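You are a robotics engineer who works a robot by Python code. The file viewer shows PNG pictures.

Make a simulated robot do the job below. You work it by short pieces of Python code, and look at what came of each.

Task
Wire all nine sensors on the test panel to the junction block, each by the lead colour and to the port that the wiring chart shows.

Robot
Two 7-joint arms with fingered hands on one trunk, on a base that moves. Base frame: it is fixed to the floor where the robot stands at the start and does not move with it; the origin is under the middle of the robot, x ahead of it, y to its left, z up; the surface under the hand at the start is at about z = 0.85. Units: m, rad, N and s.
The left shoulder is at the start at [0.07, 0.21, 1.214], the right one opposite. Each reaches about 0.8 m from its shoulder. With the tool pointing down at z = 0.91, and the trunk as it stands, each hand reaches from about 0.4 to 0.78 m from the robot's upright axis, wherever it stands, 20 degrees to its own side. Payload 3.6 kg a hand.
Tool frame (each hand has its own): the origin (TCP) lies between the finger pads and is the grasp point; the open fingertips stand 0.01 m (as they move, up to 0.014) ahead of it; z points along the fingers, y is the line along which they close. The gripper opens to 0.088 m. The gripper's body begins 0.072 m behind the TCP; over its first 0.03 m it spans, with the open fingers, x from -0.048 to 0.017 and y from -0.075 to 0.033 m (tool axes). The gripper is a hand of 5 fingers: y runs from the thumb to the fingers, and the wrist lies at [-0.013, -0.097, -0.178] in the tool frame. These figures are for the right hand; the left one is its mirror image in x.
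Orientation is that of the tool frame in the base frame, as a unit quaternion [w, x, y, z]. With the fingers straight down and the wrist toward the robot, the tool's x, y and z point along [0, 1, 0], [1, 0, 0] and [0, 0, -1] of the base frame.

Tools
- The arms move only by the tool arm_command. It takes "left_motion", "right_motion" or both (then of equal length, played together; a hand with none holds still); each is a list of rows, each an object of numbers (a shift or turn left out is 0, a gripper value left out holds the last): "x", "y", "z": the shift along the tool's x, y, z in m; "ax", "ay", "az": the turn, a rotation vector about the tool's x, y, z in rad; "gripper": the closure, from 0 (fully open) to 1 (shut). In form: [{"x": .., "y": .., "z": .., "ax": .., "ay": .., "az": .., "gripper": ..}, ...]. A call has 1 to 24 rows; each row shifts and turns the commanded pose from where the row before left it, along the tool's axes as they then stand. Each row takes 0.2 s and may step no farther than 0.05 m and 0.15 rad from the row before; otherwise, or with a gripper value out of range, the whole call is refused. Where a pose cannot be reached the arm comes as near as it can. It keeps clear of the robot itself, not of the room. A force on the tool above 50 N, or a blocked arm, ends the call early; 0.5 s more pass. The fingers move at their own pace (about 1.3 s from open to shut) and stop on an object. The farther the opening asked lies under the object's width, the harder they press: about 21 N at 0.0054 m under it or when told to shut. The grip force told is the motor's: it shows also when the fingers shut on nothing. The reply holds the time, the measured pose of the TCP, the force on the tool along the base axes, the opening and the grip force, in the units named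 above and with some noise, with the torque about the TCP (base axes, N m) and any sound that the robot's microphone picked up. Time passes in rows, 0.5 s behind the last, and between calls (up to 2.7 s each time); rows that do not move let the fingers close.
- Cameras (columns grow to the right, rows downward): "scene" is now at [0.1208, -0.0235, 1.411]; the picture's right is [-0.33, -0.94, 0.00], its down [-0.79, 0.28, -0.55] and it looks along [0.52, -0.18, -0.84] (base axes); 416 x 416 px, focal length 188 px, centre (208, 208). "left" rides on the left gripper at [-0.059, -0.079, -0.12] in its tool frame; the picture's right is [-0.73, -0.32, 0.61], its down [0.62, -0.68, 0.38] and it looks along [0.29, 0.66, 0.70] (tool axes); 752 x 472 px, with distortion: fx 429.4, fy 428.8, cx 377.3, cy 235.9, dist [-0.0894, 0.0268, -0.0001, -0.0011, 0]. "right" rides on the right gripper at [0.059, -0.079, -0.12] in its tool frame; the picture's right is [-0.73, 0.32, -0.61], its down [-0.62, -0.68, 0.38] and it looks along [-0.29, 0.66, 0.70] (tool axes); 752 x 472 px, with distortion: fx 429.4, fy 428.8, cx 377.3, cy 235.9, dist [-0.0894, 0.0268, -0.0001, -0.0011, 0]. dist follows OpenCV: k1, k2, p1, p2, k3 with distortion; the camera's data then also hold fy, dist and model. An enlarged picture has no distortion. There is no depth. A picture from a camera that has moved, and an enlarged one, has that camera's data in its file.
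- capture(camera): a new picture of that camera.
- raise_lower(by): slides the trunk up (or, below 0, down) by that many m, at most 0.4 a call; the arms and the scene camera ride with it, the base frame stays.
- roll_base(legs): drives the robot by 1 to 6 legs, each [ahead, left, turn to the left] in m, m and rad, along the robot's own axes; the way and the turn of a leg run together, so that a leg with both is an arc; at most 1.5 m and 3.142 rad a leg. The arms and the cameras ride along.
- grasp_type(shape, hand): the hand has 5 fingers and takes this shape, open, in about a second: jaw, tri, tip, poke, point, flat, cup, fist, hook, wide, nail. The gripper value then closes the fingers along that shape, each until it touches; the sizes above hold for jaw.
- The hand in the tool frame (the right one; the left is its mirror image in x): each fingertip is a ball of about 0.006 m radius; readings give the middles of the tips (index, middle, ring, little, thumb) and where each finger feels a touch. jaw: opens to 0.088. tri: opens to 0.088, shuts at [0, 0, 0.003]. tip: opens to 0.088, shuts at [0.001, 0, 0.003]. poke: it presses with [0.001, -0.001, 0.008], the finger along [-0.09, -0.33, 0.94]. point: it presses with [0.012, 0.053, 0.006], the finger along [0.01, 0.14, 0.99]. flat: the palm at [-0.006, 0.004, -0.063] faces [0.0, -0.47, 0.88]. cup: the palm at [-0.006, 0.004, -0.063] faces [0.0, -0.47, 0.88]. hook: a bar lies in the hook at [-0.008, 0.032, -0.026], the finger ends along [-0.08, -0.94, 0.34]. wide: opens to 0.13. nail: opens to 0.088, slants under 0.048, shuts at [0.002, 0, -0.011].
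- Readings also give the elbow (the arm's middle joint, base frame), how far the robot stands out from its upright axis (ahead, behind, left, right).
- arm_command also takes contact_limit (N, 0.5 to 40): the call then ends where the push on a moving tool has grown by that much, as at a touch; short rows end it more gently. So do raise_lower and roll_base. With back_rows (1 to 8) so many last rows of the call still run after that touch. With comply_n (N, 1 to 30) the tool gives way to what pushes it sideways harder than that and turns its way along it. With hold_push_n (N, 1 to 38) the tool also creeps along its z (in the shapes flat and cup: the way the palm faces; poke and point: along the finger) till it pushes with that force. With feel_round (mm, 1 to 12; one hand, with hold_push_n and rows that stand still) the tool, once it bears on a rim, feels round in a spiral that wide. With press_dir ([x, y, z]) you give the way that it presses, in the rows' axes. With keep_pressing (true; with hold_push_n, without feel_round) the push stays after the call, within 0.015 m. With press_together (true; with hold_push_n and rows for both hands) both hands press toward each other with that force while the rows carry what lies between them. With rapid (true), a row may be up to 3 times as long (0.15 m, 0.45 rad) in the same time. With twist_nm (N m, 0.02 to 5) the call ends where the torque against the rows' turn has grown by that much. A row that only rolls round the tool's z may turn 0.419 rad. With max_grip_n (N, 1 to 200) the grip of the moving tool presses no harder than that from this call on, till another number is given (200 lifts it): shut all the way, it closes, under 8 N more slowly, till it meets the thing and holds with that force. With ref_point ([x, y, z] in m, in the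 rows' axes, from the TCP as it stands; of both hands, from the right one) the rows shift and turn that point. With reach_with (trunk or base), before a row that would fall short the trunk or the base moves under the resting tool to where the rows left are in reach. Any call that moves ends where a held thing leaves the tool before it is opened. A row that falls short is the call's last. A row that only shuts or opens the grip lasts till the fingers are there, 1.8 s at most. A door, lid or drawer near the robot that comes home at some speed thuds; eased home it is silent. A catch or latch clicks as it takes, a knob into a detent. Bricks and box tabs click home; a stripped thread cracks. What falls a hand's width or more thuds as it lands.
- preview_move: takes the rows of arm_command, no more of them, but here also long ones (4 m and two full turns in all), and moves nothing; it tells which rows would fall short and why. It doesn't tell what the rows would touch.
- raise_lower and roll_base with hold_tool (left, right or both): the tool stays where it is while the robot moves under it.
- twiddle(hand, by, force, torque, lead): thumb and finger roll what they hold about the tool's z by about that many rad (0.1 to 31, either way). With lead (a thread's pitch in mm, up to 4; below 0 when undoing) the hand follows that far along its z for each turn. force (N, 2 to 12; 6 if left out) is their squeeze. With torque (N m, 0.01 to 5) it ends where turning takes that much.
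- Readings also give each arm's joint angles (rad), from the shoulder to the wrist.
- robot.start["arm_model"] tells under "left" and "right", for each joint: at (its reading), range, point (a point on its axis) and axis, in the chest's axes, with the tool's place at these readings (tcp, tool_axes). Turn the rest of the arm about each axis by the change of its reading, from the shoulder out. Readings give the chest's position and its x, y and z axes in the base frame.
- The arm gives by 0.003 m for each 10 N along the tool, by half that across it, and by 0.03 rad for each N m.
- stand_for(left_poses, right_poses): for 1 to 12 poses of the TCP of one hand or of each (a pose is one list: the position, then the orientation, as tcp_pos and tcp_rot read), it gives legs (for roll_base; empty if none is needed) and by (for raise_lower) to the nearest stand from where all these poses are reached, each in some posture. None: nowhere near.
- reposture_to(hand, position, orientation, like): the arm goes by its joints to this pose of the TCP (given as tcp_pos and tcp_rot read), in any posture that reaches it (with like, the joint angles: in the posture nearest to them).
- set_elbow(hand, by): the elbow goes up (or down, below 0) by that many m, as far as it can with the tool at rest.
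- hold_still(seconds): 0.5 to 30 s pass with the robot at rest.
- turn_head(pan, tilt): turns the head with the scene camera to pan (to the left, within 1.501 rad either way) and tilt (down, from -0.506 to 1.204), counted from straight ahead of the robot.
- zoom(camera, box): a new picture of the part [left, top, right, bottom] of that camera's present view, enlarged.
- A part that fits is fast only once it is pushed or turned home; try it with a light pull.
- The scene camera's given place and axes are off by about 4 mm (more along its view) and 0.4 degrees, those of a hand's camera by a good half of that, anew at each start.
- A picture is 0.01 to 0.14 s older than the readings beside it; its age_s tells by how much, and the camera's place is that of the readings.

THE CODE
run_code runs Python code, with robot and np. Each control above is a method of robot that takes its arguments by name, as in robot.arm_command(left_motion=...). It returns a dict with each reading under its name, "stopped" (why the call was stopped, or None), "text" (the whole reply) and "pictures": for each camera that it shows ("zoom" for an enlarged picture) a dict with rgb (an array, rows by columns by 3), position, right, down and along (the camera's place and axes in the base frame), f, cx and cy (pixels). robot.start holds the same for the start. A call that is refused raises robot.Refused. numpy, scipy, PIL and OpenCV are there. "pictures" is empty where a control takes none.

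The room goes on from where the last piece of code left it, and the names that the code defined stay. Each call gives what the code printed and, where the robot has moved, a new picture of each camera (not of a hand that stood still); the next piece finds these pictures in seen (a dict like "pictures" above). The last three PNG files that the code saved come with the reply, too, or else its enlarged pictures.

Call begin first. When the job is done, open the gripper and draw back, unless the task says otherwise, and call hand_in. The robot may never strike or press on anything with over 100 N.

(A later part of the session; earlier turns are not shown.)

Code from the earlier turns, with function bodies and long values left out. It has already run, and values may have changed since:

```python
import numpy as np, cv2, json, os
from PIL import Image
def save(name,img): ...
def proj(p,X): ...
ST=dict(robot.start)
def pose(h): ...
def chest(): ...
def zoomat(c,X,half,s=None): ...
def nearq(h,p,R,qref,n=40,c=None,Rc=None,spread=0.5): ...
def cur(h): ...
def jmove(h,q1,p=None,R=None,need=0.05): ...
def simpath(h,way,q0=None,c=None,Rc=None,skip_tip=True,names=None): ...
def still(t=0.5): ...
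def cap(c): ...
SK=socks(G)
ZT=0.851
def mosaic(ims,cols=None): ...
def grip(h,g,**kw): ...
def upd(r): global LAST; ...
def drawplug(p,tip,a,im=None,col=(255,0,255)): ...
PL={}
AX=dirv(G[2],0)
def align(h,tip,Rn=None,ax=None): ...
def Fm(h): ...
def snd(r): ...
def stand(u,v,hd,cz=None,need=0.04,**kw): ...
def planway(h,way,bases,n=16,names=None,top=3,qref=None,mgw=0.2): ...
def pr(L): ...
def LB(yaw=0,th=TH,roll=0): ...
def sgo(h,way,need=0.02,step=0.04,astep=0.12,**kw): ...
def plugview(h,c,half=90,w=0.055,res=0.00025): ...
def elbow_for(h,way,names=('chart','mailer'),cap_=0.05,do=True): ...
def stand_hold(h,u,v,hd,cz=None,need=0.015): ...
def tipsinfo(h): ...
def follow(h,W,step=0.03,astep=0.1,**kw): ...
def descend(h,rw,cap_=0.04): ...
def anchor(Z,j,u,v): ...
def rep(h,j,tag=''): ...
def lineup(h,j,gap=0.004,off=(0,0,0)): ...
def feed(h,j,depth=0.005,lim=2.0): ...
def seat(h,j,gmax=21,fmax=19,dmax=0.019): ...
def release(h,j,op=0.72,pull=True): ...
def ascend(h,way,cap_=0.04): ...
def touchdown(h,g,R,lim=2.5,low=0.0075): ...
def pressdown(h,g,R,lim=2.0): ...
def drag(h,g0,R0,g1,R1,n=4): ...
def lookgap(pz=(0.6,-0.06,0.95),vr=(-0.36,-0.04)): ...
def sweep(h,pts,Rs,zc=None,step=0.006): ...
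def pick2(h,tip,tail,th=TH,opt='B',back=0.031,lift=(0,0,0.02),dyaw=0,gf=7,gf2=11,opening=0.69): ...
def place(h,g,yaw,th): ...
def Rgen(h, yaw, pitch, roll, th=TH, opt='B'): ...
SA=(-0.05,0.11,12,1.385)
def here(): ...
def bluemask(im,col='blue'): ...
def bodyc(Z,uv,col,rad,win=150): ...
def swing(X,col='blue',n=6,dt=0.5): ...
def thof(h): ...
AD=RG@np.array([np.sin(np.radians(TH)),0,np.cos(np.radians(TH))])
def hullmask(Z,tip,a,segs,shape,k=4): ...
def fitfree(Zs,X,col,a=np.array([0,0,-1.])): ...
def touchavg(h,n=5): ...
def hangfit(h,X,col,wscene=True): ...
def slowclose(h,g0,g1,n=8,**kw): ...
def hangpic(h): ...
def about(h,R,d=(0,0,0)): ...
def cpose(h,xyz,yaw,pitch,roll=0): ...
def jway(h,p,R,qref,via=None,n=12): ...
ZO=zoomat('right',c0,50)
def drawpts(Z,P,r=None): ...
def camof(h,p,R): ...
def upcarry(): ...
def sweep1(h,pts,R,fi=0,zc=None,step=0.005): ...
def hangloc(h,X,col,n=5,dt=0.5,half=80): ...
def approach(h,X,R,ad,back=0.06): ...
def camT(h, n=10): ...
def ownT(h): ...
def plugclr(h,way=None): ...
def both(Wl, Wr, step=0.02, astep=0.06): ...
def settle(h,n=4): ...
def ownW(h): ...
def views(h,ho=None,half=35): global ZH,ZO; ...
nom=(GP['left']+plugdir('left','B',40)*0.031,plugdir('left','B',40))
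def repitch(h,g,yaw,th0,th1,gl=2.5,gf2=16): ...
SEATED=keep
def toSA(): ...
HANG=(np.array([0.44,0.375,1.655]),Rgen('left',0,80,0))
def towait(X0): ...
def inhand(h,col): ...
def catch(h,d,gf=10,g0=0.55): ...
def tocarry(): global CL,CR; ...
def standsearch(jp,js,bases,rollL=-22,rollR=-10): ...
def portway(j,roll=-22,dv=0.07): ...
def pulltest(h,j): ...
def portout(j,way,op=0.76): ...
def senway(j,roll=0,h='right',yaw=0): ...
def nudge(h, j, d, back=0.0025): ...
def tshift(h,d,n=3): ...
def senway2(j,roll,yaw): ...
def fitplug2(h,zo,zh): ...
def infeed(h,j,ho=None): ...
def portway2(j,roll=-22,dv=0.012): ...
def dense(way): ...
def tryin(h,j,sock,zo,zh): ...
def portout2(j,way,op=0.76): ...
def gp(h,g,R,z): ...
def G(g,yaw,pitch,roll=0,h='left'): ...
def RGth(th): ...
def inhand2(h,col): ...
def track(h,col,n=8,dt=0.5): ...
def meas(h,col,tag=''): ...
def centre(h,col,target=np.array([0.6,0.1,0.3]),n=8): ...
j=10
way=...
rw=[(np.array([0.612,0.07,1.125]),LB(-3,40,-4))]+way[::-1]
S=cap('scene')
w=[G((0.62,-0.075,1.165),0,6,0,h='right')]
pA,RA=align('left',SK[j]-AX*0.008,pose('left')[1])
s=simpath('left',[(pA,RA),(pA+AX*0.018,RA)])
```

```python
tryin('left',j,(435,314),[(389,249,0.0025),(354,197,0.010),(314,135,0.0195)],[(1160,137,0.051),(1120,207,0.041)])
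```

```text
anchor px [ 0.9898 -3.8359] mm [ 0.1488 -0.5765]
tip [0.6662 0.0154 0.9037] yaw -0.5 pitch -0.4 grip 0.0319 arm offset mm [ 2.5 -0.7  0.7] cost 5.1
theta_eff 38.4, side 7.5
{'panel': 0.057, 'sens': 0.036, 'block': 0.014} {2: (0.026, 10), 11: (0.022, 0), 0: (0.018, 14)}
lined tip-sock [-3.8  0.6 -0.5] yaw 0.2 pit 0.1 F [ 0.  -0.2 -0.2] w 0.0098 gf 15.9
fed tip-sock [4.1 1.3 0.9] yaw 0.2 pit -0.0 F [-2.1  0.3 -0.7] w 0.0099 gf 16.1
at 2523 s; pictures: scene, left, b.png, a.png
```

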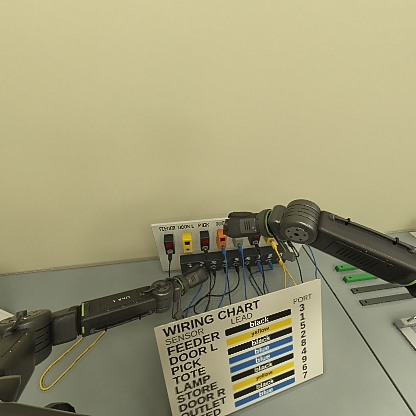

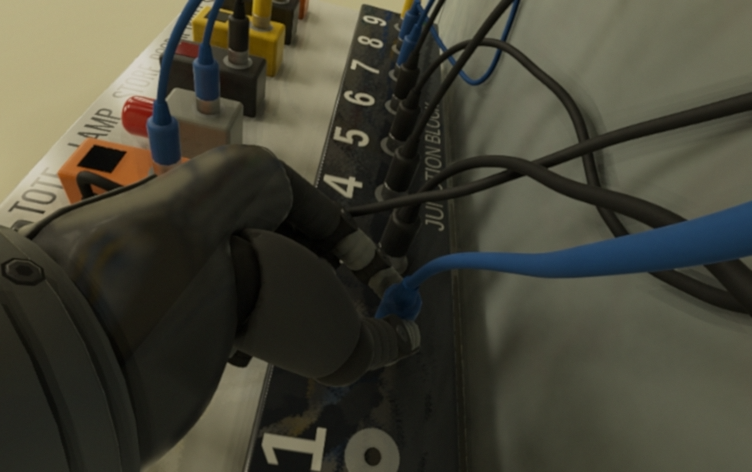

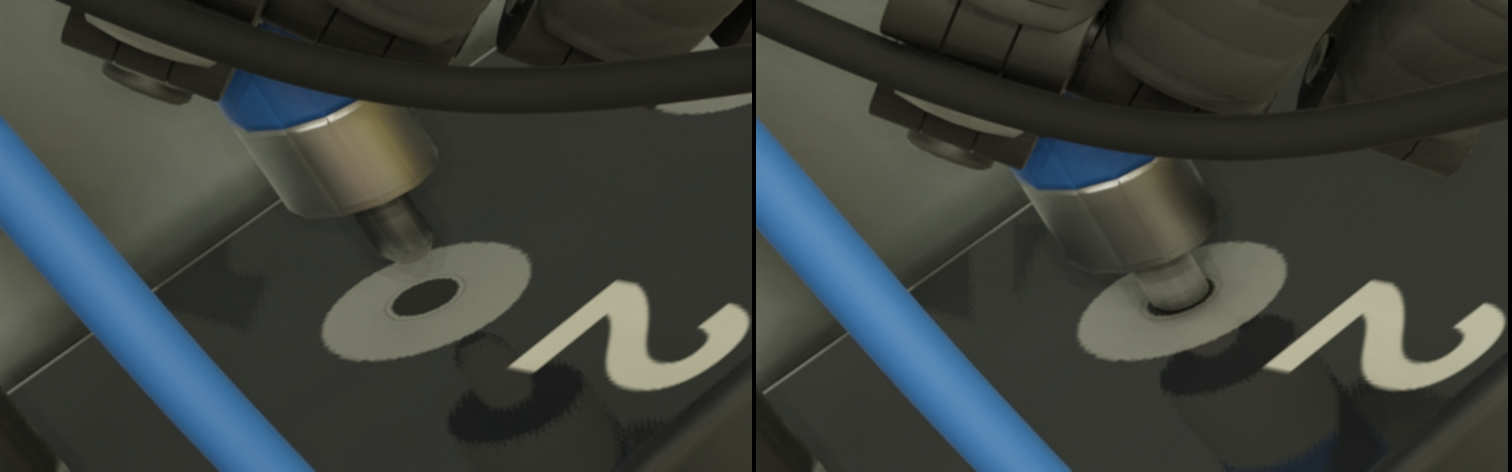

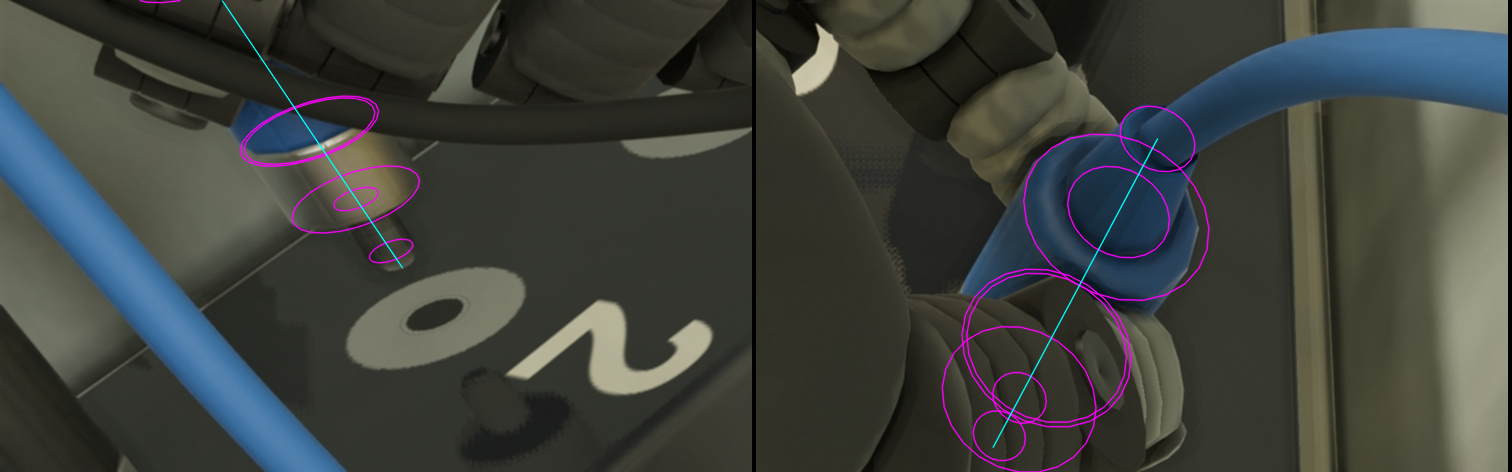

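```python
ok=seat('left',j);print(ok)
save('a.png',zoomat('right',SK[j]-AX*0.008,30)['rgb'])
```

```text
[] tip-sock [4.9 0.3 0.8] yaw 0.1 pit 0.1 F [-3.9 -0.2 -0.2] w 0.0086 gf 20.7
[] tip-sock [6.1 1.2 1.8] yaw 0.1 pit 0.1 F [-4.7 -0.5 -0.8] w 0.0086 gf 21.3
[] tip-sock [6.7 0.6 3.1] yaw -0.0 pit 0.1 F [-6.8 -0.5 -0.4] w 0.0086 gf 21.3
[] tip-sock [7.1 0.3 3.1] yaw -0.0 pit 0.1 F [-7.4 -0.5 -0.5] w 0.0086 gf 20.8
[] tip-sock [ 7.6 -0.   1.9] yaw -0.1 pit -0.1 F [-9.8 -0.7 -0.2] w 0.0088 gf 21.1
[] tip-sock [ 8.5 -1.1  1.6] yaw -0.1 pit 0.0 F [-11.   -0.8   0. ] w 0.0088 gf 20.8
['heard: snap'] tip-sock [11.7 -0.6 -0. ] yaw -0.2 pit 0.1 F [-9.6 -1.6  0.2] w 0.0088 gf 20.9
True
at 2531 s; pictures: scene, left, a.png
```

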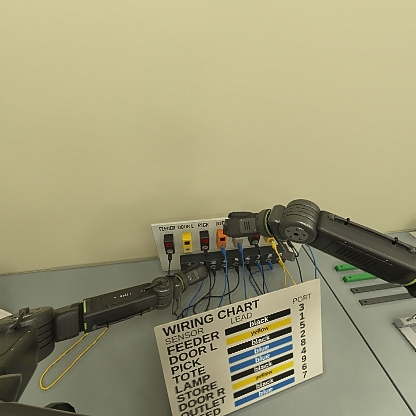

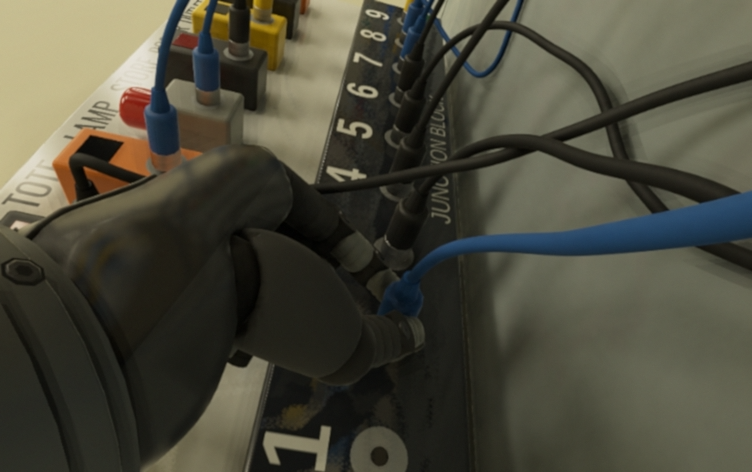

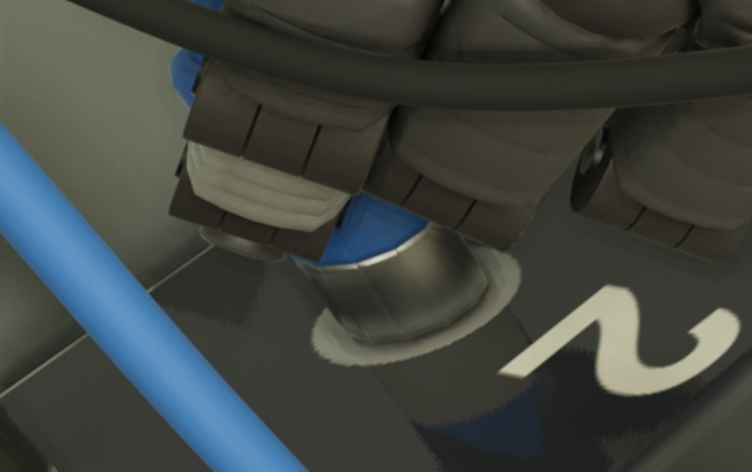

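```python
pulltest('left',j);SEATED[j]='blue'
print(snd(grip('left',0.76)));p,R=pose('left')
W=[(p+[-0.008,0.003,0.012],R),(p+[-0.026,0.010,0.028],R),(np.array([0.612,p[1]+0.022,0.955]),R)];print(plugclr('left',W))
follow('left',W,step=0.007);still();print(Fm('left'));A=cap('left')['rgb']
for w in way[3:5]:
    elbow_for('left',[w],cap_=0.04);sgo('left',[w],need=0.012,step=0.012,astep=0.05);still();f=Fm('left');print('F',np.round(f,1));assert abs(f).max()<2
S=cap('scene');save('a.png',mosaic([zoomat('scene',[0.6,0.03,0.98],60,S)['rgb'],A]))
```

```text
pull tip-sock [9.9 0.  0.2] yaw 0.4 pit 0.1 F [ 4.2 -0.9 -1. ] w 0.0084 gf 21.1
HOLDS
[]
{2: (0.023, 10), 11: (0.03, 0), 0: (0.024, 14), 10: (0.008, 1)}
left at [0.6111 0.0427 0.9554] err 0.0026
   q [ 0.565  0.873 -1.316  1.958 -0.419 -0.459  0.723] clr {'chart': (0.052, 14), 'sens': (0.053, 24), 'block': (0.054, 16)}
[-0.0339 -0.1447  0.09  ]
elbow: now d 0.049 mg 0.58 ok True; best dz 0.000 d 0.049 mg 0.58 ok True
left at [0.6096 0.0435 0.9587] err 0.0021 0.008 F [0.0387 0.136  0.3   ] elbow [0.4126 0.4503 1.1622]
   q [ 0.545  0.904 -1.286  1.937 -0.51  -0.305  0.714] clr {'chart': (0.066, 15), 'sens': (0.057, 24), 'block': (0.057, 17)}
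F [-0.4 -0.  -0.3]
elbow: now d 0.047 mg 0.38 ok True; best dz 0.000 d 0.047 mg 0.38 ok True
left at [0.6081 0.0504 1.022 ] err 0.0020 0.010 F [-0.1748 -0.0973 -0.7   ] elbow [0.4509 0.4598 1.2214]
   q [ 0.918  1.004 -1.553  2.15  -0.129 -0.517  0.513] clr {'chart': (0.047, 15), 'sens': (0.059, 24)}
F [ 0.  -0.   0.1]
at 2546 s; pictures: scene, left, a.png
```

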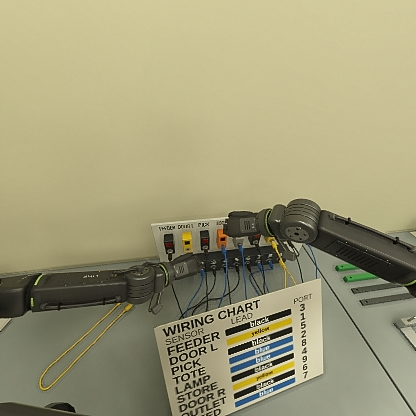

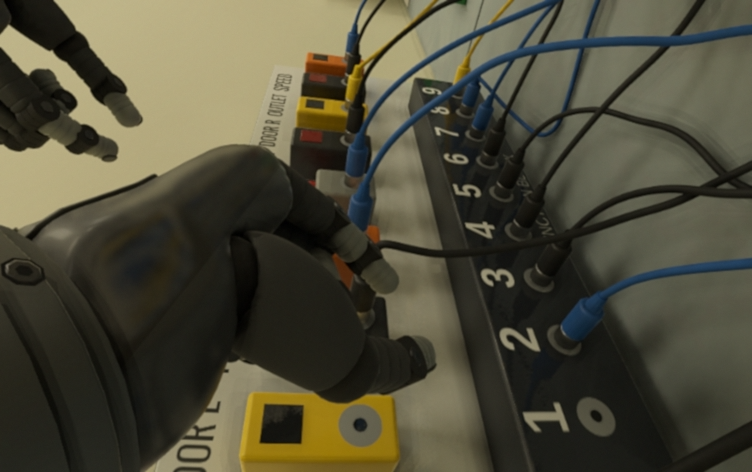

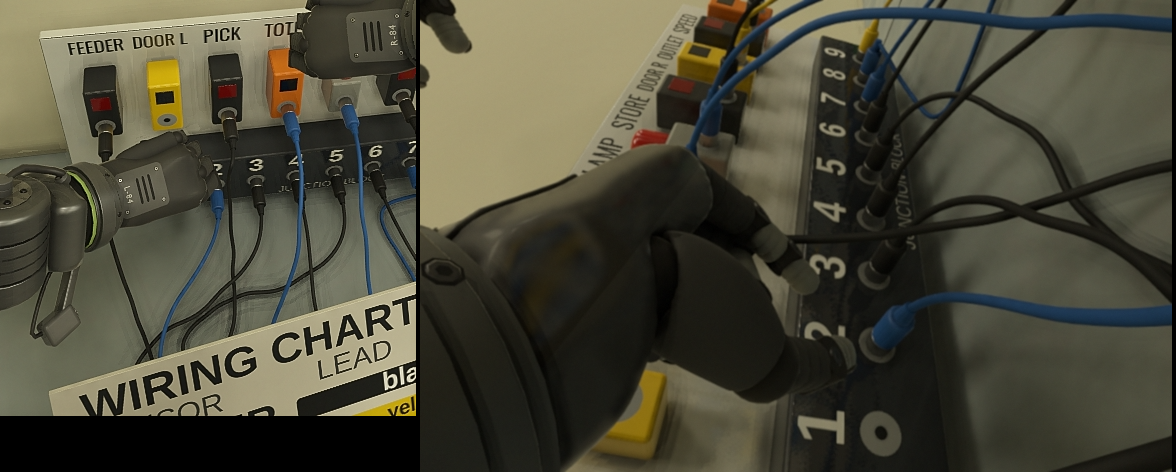

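```python
w=way[5];elbow_for('left',[w],cap_=0.04);sgo('left',[w,(np.array([0.61,0.08,1.18]),LB(-8,40,-4))],need=0.012,step=0.02,astep=0.05)
sgo('right',[G((0.60,-0.13,1.26),5,10,0,h='right')],step=0.03)
pr_,Rr_=cpose('right',(0.50,-0.24,0.0),15,12);W2,s,dist=jway('right',pr_,Rr_,cur('right'));assert s['mincl']>0.04
follow('right',W2,step=0.04,astep=0.12)
gY=np.array([0.58,0.291]);R=LB(-47,47)
wy=[(gp('left',gY,R,ZT+0.007),R),(gp('left',gY,R,0.93),R),(gp('left',(0.57,0.30),R,1.05),R)]
bases=[(u,v,hd,cz) for u in(0.0,0.05,0.1) for v in(0.08,0.125) for hd in(-10,0,10) for cz in(1.25,1.30,1.335)]
pr(planway('left',wy,bases,n=8,top=8,qref=np.array([1.25,0.9,-1.8,1.4,-0.55,0.8,0.4]),mgw=0.1))
```

```text
elbow: now d 0.044 mg 0.22 ok True; best dz 0.000 d 0.044 mg 0.22 ok True
left at [0.6082 0.0556 1.0891] err 0.0021 0.010 F [1.0584 0.3602 0.1   ] elbow [0.4773 0.4549 1.2771]
left at [0.6107 0.08   1.1803] err 0.0007 0.006 F [-0.3883 -0.3305  0.1   ] elbow [0.4517 0.4878 1.3426]
   q [ 1.611  1.164 -1.7    2.356  0.937 -0.648 -0.168] clr {}
right at [ 0.5961 -0.1321  1.2611] err 0.0035 0.003 F [-0.0874 -0.0486 -0.4   ] elbow [ 0.2619 -0.4224  1.3036]
   q [ 1.316  0.967 -1.112  2.077  1.616 -0.824 -1.164] clr {}
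right q1 [ 1.3353  1.3142 -0.9046  1.9463  2.081  -1.0156 -1.5478] sim {'err': np.float64(0.0), 'mg': 0.4, 'cl': {}, 'q': array([ 1.3365,  1.3145, -0.906 ,  1.9464,  2.0814, -1.0152, -1.5479]), 'mincl': 0.163} score 0.150 hands 0.24..0.40 zmin 1.27
right at [ 0.549  -0.2833  1.3377] err 0.0029
   q [ 1.292  1.318 -0.867  1.957  2.079 -1.012 -1.557] clr {}
(0.05, 0.125, -10, 1.25) [ 0.97  1.05 -1.57  1.34 -0.52  0.91  0.2 ] -> [ 1.34  1.33 -1.52  1.73 -0.66  1.04  0.68] d 0.159 mg 0.37 jump 0.07
(0.1, 0.125, 0, 1.25) [ 0.91  0.92 -1.45  1.43 -0.76  0.91  0.36] -> [ 1.25  1.17 -1.39  1.82 -0.78  1.04  0.79] d 0.159 mg 0.38 jump 0.07
(0.1, 0.125, -10, 1.25) [ 1.19  1.15 -1.94  1.57 -0.32  0.74  0.05] -> [ 1.68  1.46 -1.91  1.95 -0.63  0.94  0.67] d 0.159 mg 0.47 jump 0.08
(0.1, 0.08, 10, 1.3) [ 1.1   0.58 -1.86  0.97 -0.4   1.06  0.01] -> [ 1.54  0.89 -1.91  1.54 -0.48  1.03  0.41] d 0.159 mg 0.36 jump 0.11
(0.1, 0.08, 0, 1.3) [ 1.18  0.83 -2.07  1.18 -0.16  0.93 -0.14] -> [ 1.76  1.15 -2.2   1.7  -0.38  0.95  0.32] d 0.159 mg 0.37 jump 0.09
(0.05, 0.08, 0, 1.25) [ 1.3   0.78 -2.06  1.08 -0.18  1.04 -0.02] -> [ 1.81  1.03 -2.14  1.51 -0.33  1.08  0.39] d 0.159 mg 0.33 jump 0.08
(0.05, 0.125, -10, 1.3) [ 0.66  0.91 -1.15  1.16 -0.77  1.02  0.22] -> [ 0.88  1.27 -1.1   1.68 -0.79  1.05  0.65] d 0.159 mg 0.36 jump 0.09
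(0.1, 0.125, -10, 1.335) [ 0.53  0.96 -1.17  1.26 -0.72  0.91  0.13] -> [ 0.73  1.37 -1.12  1.84 -0.75  0.9   0.55] d 0.159 mg 0.5 jump 0.1
at 2554 s; pictures: scene, right, left
```

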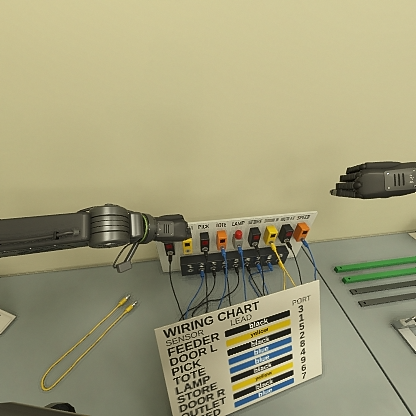

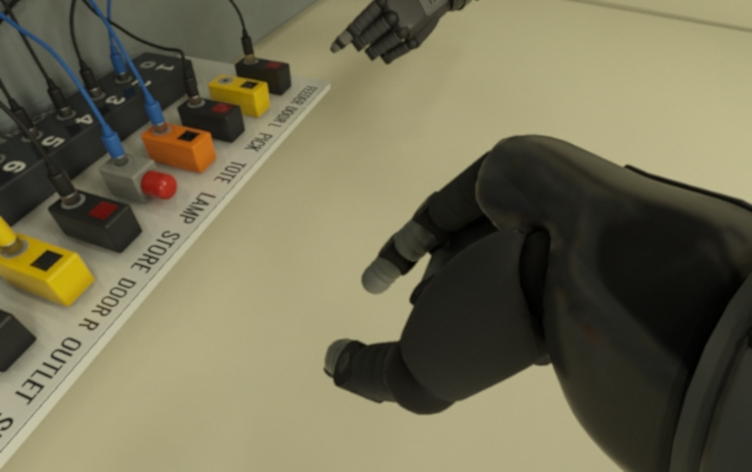

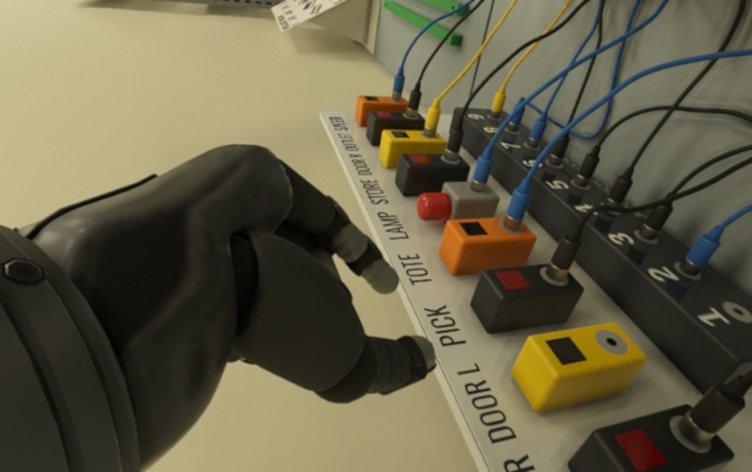

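```python
w=[(np.array([0.61,0.27,1.17]),LB(-20,44,0))];print(simpath('left',w));elbow_for('left',w,cap_=0.04);sgo('left',w,step=0.04)
stand(0.075,0.125,-7,1.27);upd(robot.turn_head(pan=0.4,tilt=0.75))
R=LB(-47,47);p=gp('left',(0.575,0.30),R,1.02)
q,d=nearq('left',p,R,np.array([1.3,1.25,-1.6,1.75,-0.6,0.95,0.55]));print(q,d)
jmove('left',q,p,R,need=0.06);grip('left',0.69)
w=[(gp('left',gY,R,0.915),R)];elbow_for('left',w+[(gp('left',gY,R,ZT+0.007),R)],names=('chart','wall'),cap_=0.045);sgo('left',w,step=0.02)
still();tipsinfo('left');save('a.png',plugview('left',[0.585,0.295,ZT+0.007],half=110,w=0.06))
```

```text
{'err': np.float64(0.0002), 'mg': 0.15, 'cl': {}, 'q': array([ 1.7015,  1.752 , -1.8269,  2.189 ,  2.1119, -0.6804, -1.819 ]), 'mincl': 0.132}
elbow: now d 0.127 mg 0.16 ok True; best dz 0.000 d 0.127 mg 0.16 ok True
left at [0.611  0.2703 1.1696] err 0.0011 0.004 F [ 0.3495  0.1945 -0.3   ] elbow [0.2935 0.5644 1.33  ]
   q [ 1.63   1.754 -1.724  2.199  2.117 -0.691 -1.792] clr {}
base [ 0.0726  0.1261 -6.939 ] chest [0.0787 0.1262 1.336 ]
stand [ 0.0726  0.1261 -6.939 ] 1.2695 clear (0.14, 'panel')
[ 1.3046  1.263  -1.6197  1.7461 -0.6488  0.9397  0.575 ] 0.06089122694368685
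left at [0.5736 0.3008 1.0223] q [1.319, 1.278, -1.63, 1.765, -0.651, 0.935, 0.578]
elbow: now d 0.159 mg 0.51 ok True; best dz 0.000 d 0.159 mg 0.51 ok True
left at [0.5767 0.2924 0.9141] err 0.0032 0.006 F [ 0.136  -0.0387 -0.4   ] elbow [0.3433 0.5747 1.1925]
   q [ 1.082  1.119 -1.634  1.555 -0.576  0.846  0.316] clr {'bench': (0.057, 16)}
w 0.0287 gf 0.0 idx [0.5636 0.278  0.9121] th [0.5934 0.306  0.9133] touch [None, None] F [-0.2 -0.  -0.3]
at 2568 s; pictures: scene, right, left, a.png
```

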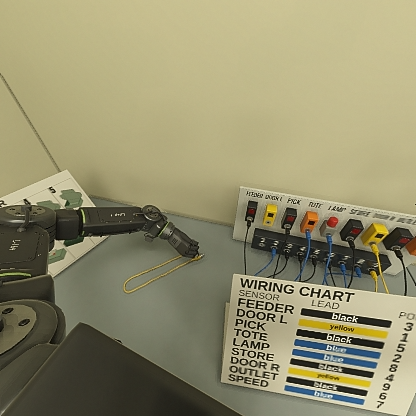

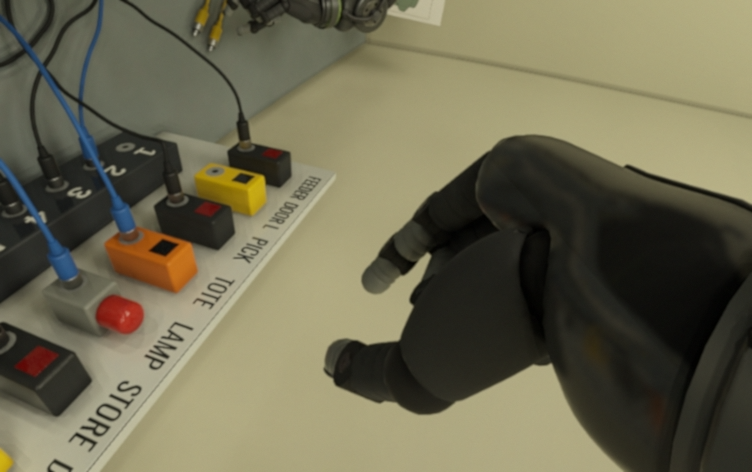

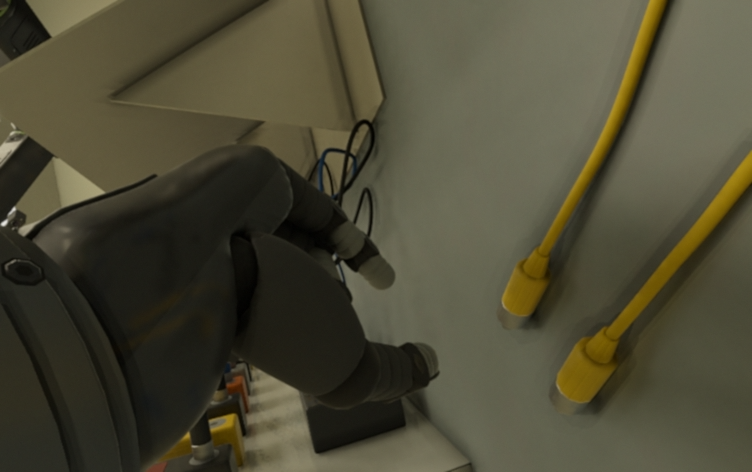

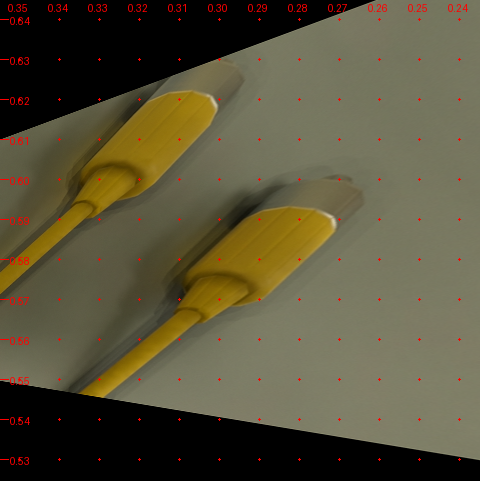

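```python
Z=zoomat('left',[0.58,0.29,ZT+0.007],70)
tip=np.array([0.600,0.2695,ZT+0.007]);tail=np.array([0.5655,0.3075,ZT+0.007]);a=(tip-tail)/np.linalg.norm(tip-tail)
save('b.png',drawplug(Z,tip,a))
ok=pick2('left',tip[:2],tail[:2],th=47,gf=9,gf2=17)
Z=ownT('left');save('a.png',mosaic([drawplug(Z,*PL['left']),drawplug(Z,*nom)]));print(LAST.get('left_touch'),ST['left_fingertips'])
```

```text
elbow: now d 0.213 mg 0.54 ok True; best dz 0.000 d 0.213 mg 0.54 ok True
STOPPED: stopped in row 11 (left hand): the force on the tool changed by as much as was asked; the commanded pose now lies on the row's line, as far along as the tool got
w 0.0284 gf 0.0 idx [0.5644 0.2775 0.8573] th [0.5936 0.3043 0.8585] touch [array([0.566 , 0.2733, 0.8506]), array([0.5986, 0.3037, 0.8508])] F [ 0.3 -0.7  1.5]
w 0.0077 gf 8.9 idx [0.5713 0.2823 0.857 ] th [0.5865 0.2979 0.8586] touch [array([0.5731, 0.283 , 0.855 ]), array([0.5832, 0.2944, 0.8581])] F [-0.3 -0.4  2.2]
w 0.0071 gf 7.7 idx [0.5728 0.2846 0.8805] th [0.5859 0.2988 0.8815] touch [array([0.5741, 0.2871, 0.8799]), array([0.5835, 0.2961, 0.8817])] F [ 0.5  0.2 -0. ]
HELD
[[-0.0007, 0.0066, 0.0037], None, None, None, [0.0004, -0.0064, 0.0022]] [[0.0004, 0.0093, 0.004], [0.007, -0.0019, -0.0493], [0.0203, -0.0037, -0.0551], [0.0304, -0.0053, -0.0592], [0.0, -0.01, 0.002]]
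at 2580 s; pictures: scene, left, b.png, a.png
```

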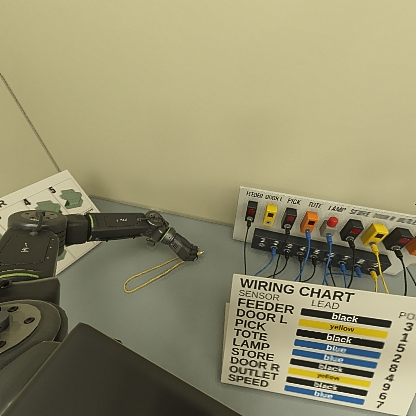

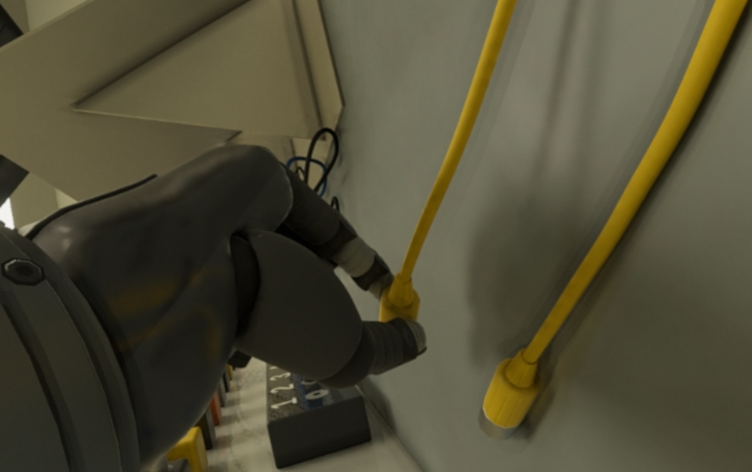

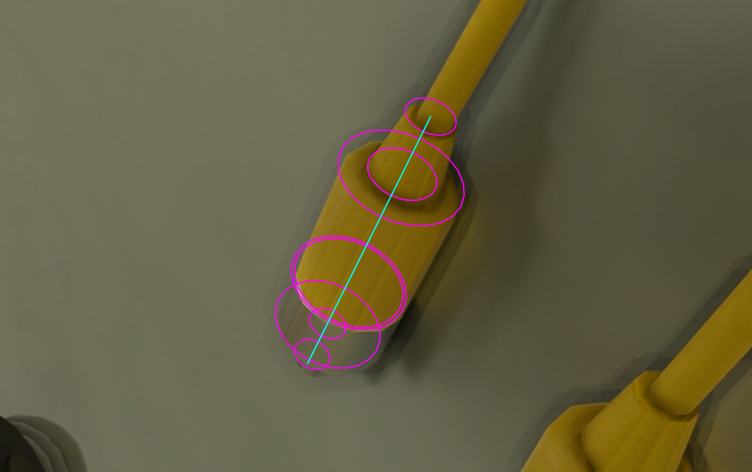

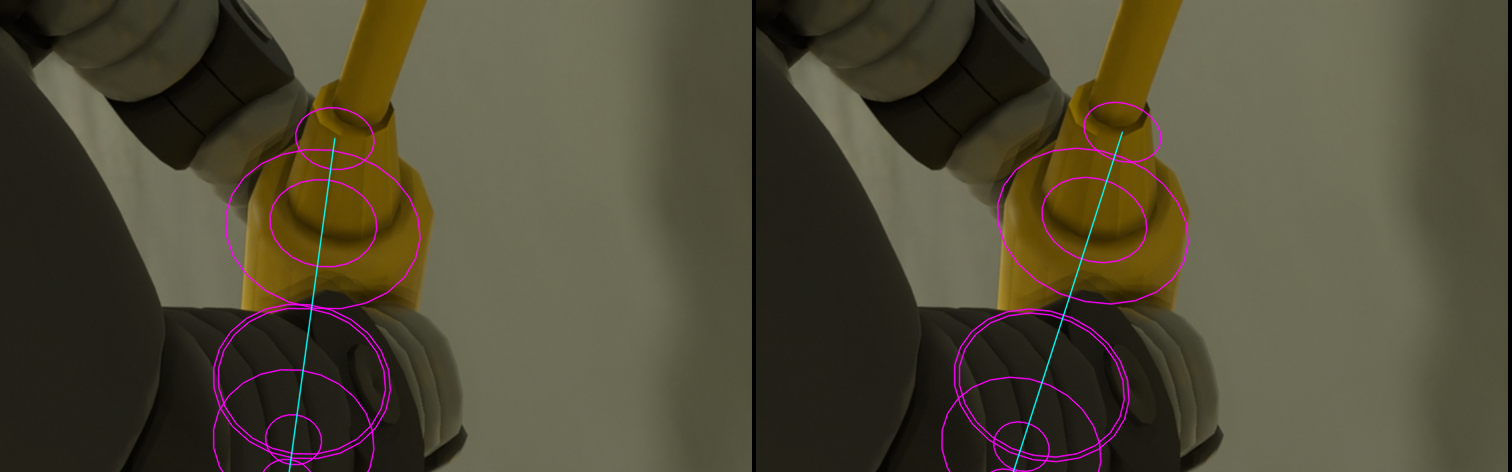

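```python
upd(robot.arm_command(left_motion=[{'gripper':1.0},{},{}],max_grip_n=20));tipsinfo('left')
way=[G((0.57,0.30,0.93),-45,14),G((0.555,0.32,1.0),-35,24)]
print(simpath('left',way));follow('left',way,step=0.008,astep=0.05)
upd(robot.raise_lower(by=float(1.385-chest()[0][2])));tipsinfo('left')
way=[G((0.55,0.33,1.16),-25,36)];print(simpath('left',way));follow('left',way,step=0.008,astep=0.05)
stand_hold('left',*SA);upd(robot.turn_head(pan=0.35,tilt=0.6))
pT,RT=G((0.55,0.35,1.33),0,60)
W,s,dist=jway('left',pT,RT,[1.2,0.9,-1.2,1.9,0.1,-0.2,-0.1])
print(simpath('left',W+[G((0.56,0.35,1.41),0,70),G((0.56,0.35,1.49),0,75),HANG]))
save('a.png',mosaic([zoomat('scene',[0.55,0.35,0.95],70)['rgb'],drawplug(ownT('left'),*nom)]))
```

```text
w 0.0072 gf 9.0 idx [0.5716 0.2852 0.8789] th [0.587  0.3    0.8814] touch [array([0.5742, 0.287 , 0.8796]), array([0.5831, 0.297 , 0.8815])] F [ 0.1 -0.1  0.1]
{'err': np.float64(0.0001), 'mg': 0.57, 'cl': {}, 'q': array([ 0.8966,  1.4408, -1.4375,  1.9052, -0.2359,  0.6142, -0.0317]), 'mincl': 0.065}
left at [0.5522 0.32   1.0022] err 0.0015
   q [ 0.881  1.457 -1.421  1.925 -0.236  0.606 -0.031] clr {}
w 0.0075 gf 9.0 idx [0.5499 0.3114 1.1158] th [0.5591 0.3285 1.1165] touch [array([0.5504, 0.3145, 1.1145]), array([0.5574, 0.3252, 1.1163])] F [ 0.1 -0.1  0.1]
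{'err': np.float64(0.0002), 'mg': 0.44, 'cl': {}, 'q': array([ 0.782 ,  1.573 , -1.3909,  2.0722,  0.3368,  0.4901, -0.6502]), 'mincl': 0.179}
left at [0.5478 0.3277 1.1601] err 0.0031
   q [ 0.789  1.585 -1.395  2.091  0.34   0.48  -0.654] clr {}
hold sim [ 1.2022  0.7198 -1.5164  1.2538 -0.2145  0.7367 -0.0268] cl 0.182 err 0.0002 mg 0.45 arms 0.301
base [-0.0495  0.1106 11.5675] chest [-0.0424  0.112   1.3857]
   q [ 1.197  0.756 -1.508  1.323 -0.227  0.695 -0.01 ] clr {}
left q1 [ 0.9946  0.9015 -1.0528  1.8219 -0.0586  0.0487 -0.3657] sim {'err': np.float64(0.0), 'mg': 0.69, 'cl': {}, 'q': array([ 0.9899,  0.8997, -1.0464,  1.8218, -0.1339,  0.0491, -0.293 ]), 'mincl': 0.182} score 0.180 hands 0.38..0.41 zmin 1.18
{'err': np.float64(0.0002), 'mg': 0.55, 'cl': {}, 'q': array([ 1.9709,  1.1463, -1.4057,  1.9603,  0.0819,  0.0093, -0.0334]), 'mincl': 0.182}
at 2595 s; pictures: scene, right, left, a.png
```

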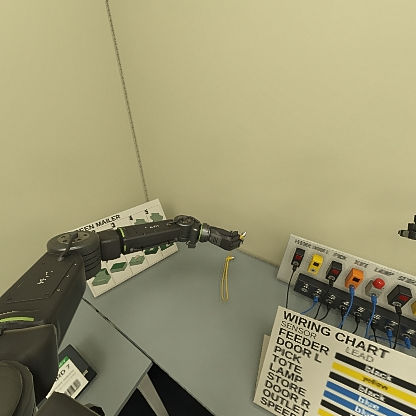

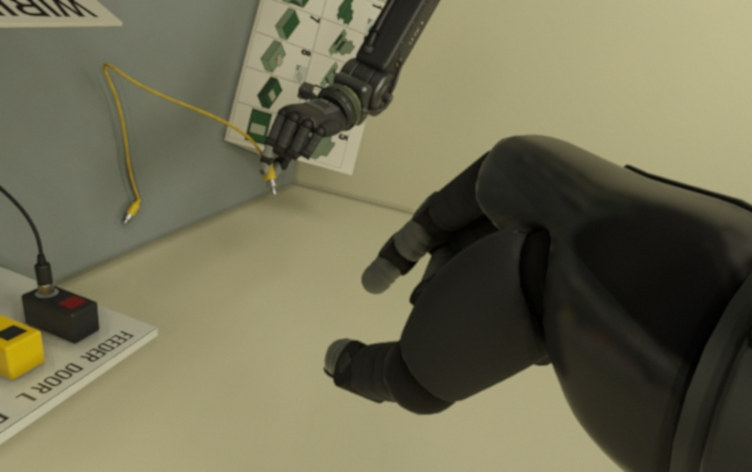

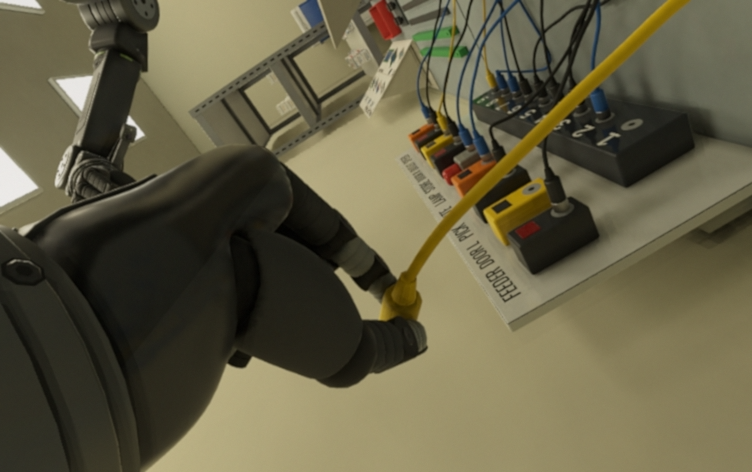

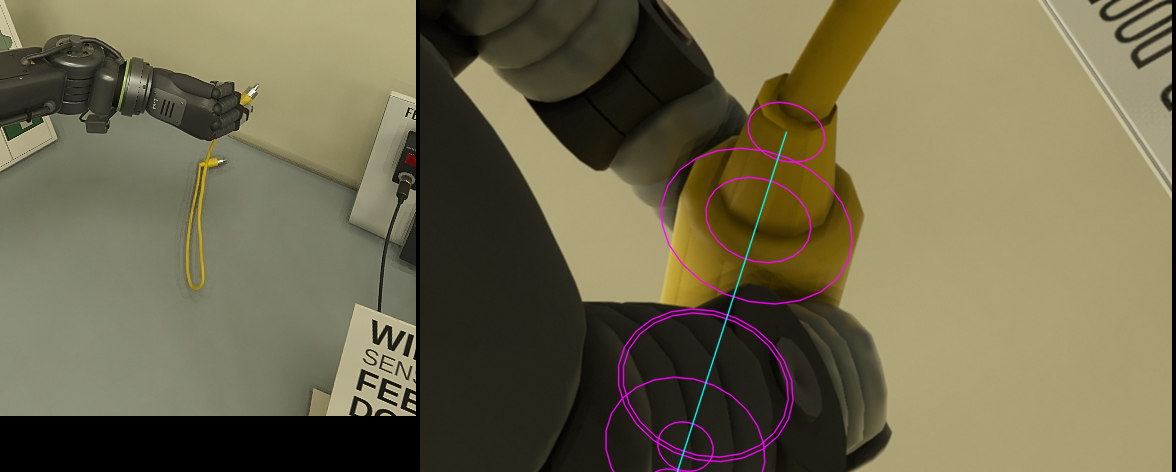

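```python
follow('left',W,step=0.007,astep=0.04)
w=[G((0.58,0.38,1.40),0,68),G((0.58,0.38,1.49),0,74)];print(simpath('left',w+[HANG]))
follow('left',w,step=0.004,astep=0.04);still(2)
follow('left',[HANG],step=0.007,astep=0.04);tipsinfo('left')
X0=np.array([0.432,0.378,1.092]);towait(X0);still(12)
Zs=[zoomat('scene',X0,30),zoomat('right',X0,80)];print([bluemask(Z['rgb'],'yellow').mean() for Z in Zs])
save('a.png',mosaic([drawplug(Z,X0+[0,0,-0.030],np.array([0,0,-1.])) for Z in Zs]))
```

```text
left at [0.5455 0.351  1.3285] err 0.0026
   q [ 0.986  0.906 -1.04   1.827 -0.157  0.054 -0.267] clr {}
{'err': np.float64(0.0002), 'mg': 0.55, 'cl': {}, 'q': array([ 1.9677,  1.1445, -1.4028,  1.9586, -0.0164,  0.0096,  0.0635]), 'mincl': 0.225}
left at [0.5782 0.3798 1.4895] err 0.0009
   q [ 1.285  0.84  -1.019  1.625 -0.175  0.176 -0.209] clr {}
left at [0.4407 0.373  1.6542] err 0.0023
   q [ 1.99   1.145 -1.421  1.967 -0.026  0.     0.079] clr {}
w 0.0064 gf 9.0 idx [0.4441 0.3635 1.6565] th [0.4422 0.3836 1.6548] touch [array([0.4444, 0.3658, 1.6566]), array([0.4429, 0.3782, 1.6557])] F [-0.1  0.2 -0.4]
right at [0.4464 0.3174 1.1948] q [0.956, 0.398, -1.121, 1.859, 0.6, -0.941, 1.616]
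right at [0.4482 0.3187 1.0921] err 0.0023 0.008 F [0.2415 1.6222 1.5   ] elbow [ 0.2931 -0.1242  1.1844]
   q [ 0.784  0.382 -1.18   1.705  0.435 -0.716  1.595] clr {'chart': (0.021, 30)}
[np.float64(0.01671713202662722), np.float64(0.06505533267219618)]
at 2641 s; pictures: scene, right, left, a.png
```

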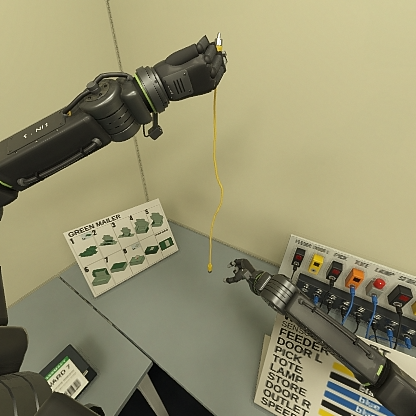

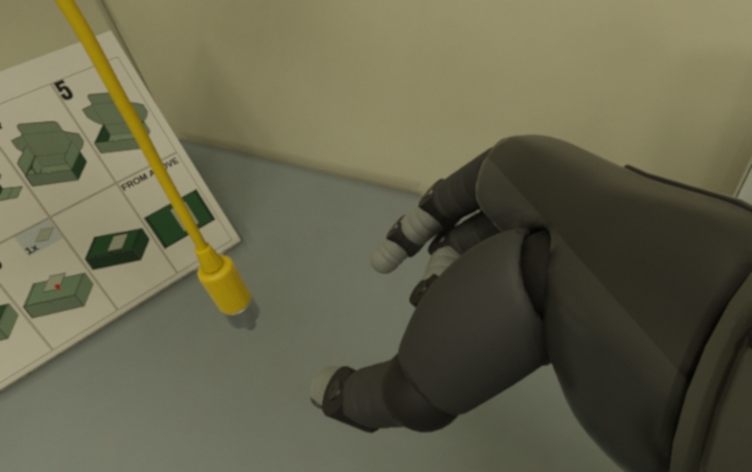

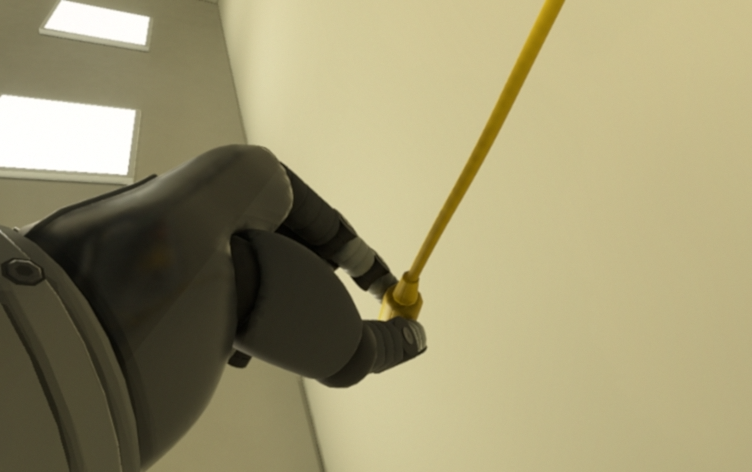

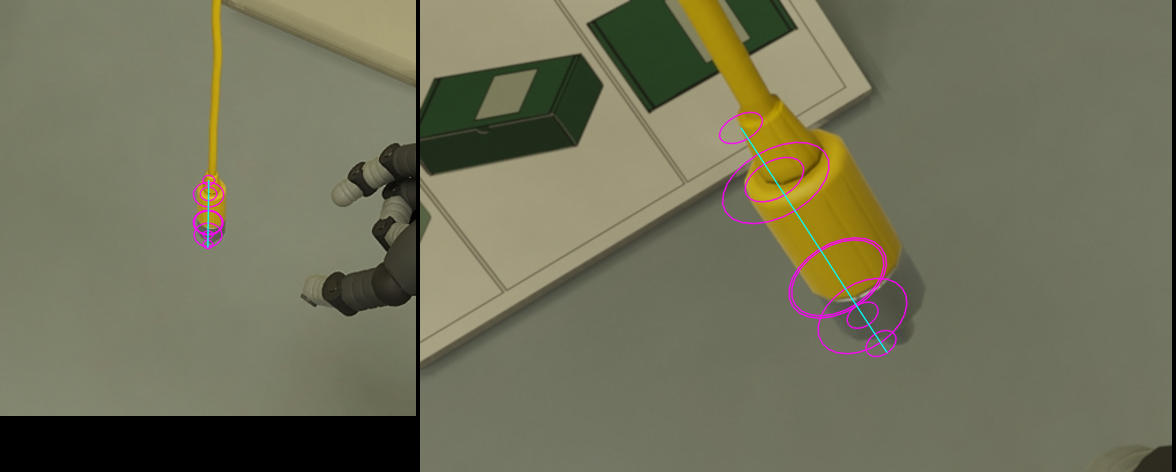

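```python
still(5);X1=hangloc('right',X0+[0.002,0,0.002],'yellow',n=6);assert np.linalg.norm(X1-X0)<0.03
```

```text
mean [0.4355 0.3782 1.0925] range mm [0.1 0.2 0.1]
at 2649 s; pictures: scene, a.png
```

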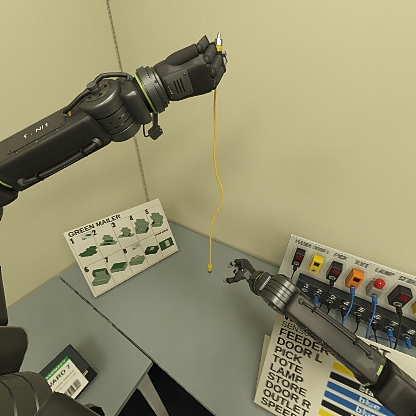

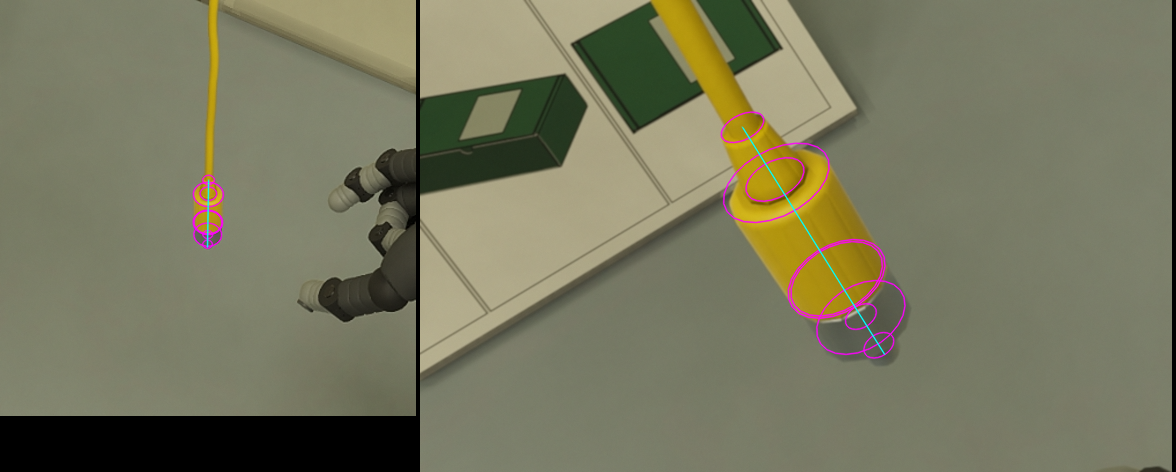

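```python
RG2=RGth(41);pg=approach('right',X1,RG2,AD);still(1)
ok=centre('right','yellow',target=np.array([0.8,0.1,0.15]),n=6);print(ok);e,a,dn=inhand('right','yellow');save('b.png',np.array(Image.open('a.png')))
if ok and abs(e@dn)<0.0009:
    slowclose('right',0.55,0.73,5);Z0=ownT('right')
    upd(robot.arm_command(right_motion=[{'gripper':1.0},{},{},{}],max_grip_n=10));still();tipsinfo('right')
    save('a.png',mosaic([drawplug(Z0,*PL['right']),drawplug(ownT('right'),*PL['right'])]))
```

```text
right at [0.444  0.3423 1.0962] err 0.0016 0.007 F [ 0.0289  0.3594 -0.6   ] elbow [ 0.295  -0.1005  1.1819]
   q [ 0.799  0.307 -1.182  1.662  0.421 -0.761  1.6  ] clr {'chart': (0.04, 14)}
w 0.0433 gf 0.0 idx [0.4634 0.3818 1.0944] th [0.4092 0.3689 1.0949] touch [None, None] F [ 0.2 -0.2 -0.1]
it 2654.4 [ 1.9 -0.6  1.5] L [0.4397 0.3765 1.6546] R [0.4364 0.374  1.0966] 9.4
  again 2655.0 [ 2.1 -0.5  1.5] L [0.4397 0.3765 1.6546] R [0.4364 0.374  1.0966] 9.4
it 2656.7 [ 0.7  0.  -0.2] L [0.4397 0.3765 1.6546] R [0.4348 0.3756 1.0944] 8.7
  again 2657.3 [ 0.6  0.  -0.2] L [0.4397 0.3765 1.6546] R [0.4348 0.3756 1.0944] 8.8
True
plug centre [-0.0014 -0.001   0.0037] score 333
offset mm: along 0.7  y 0.0  outward -0.1
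w 0.0091 gf 9.6 idx [0.4422 0.38   1.0931] th [0.4227 0.3739 1.093 ] touch [array([0.4398, 0.3784, 1.0923]), array([0.427 , 0.3751, 1.0931])] F [ 0.3 -0.1 -0.3]
at 2661 s; pictures: scene, right, b.png, a.png
```

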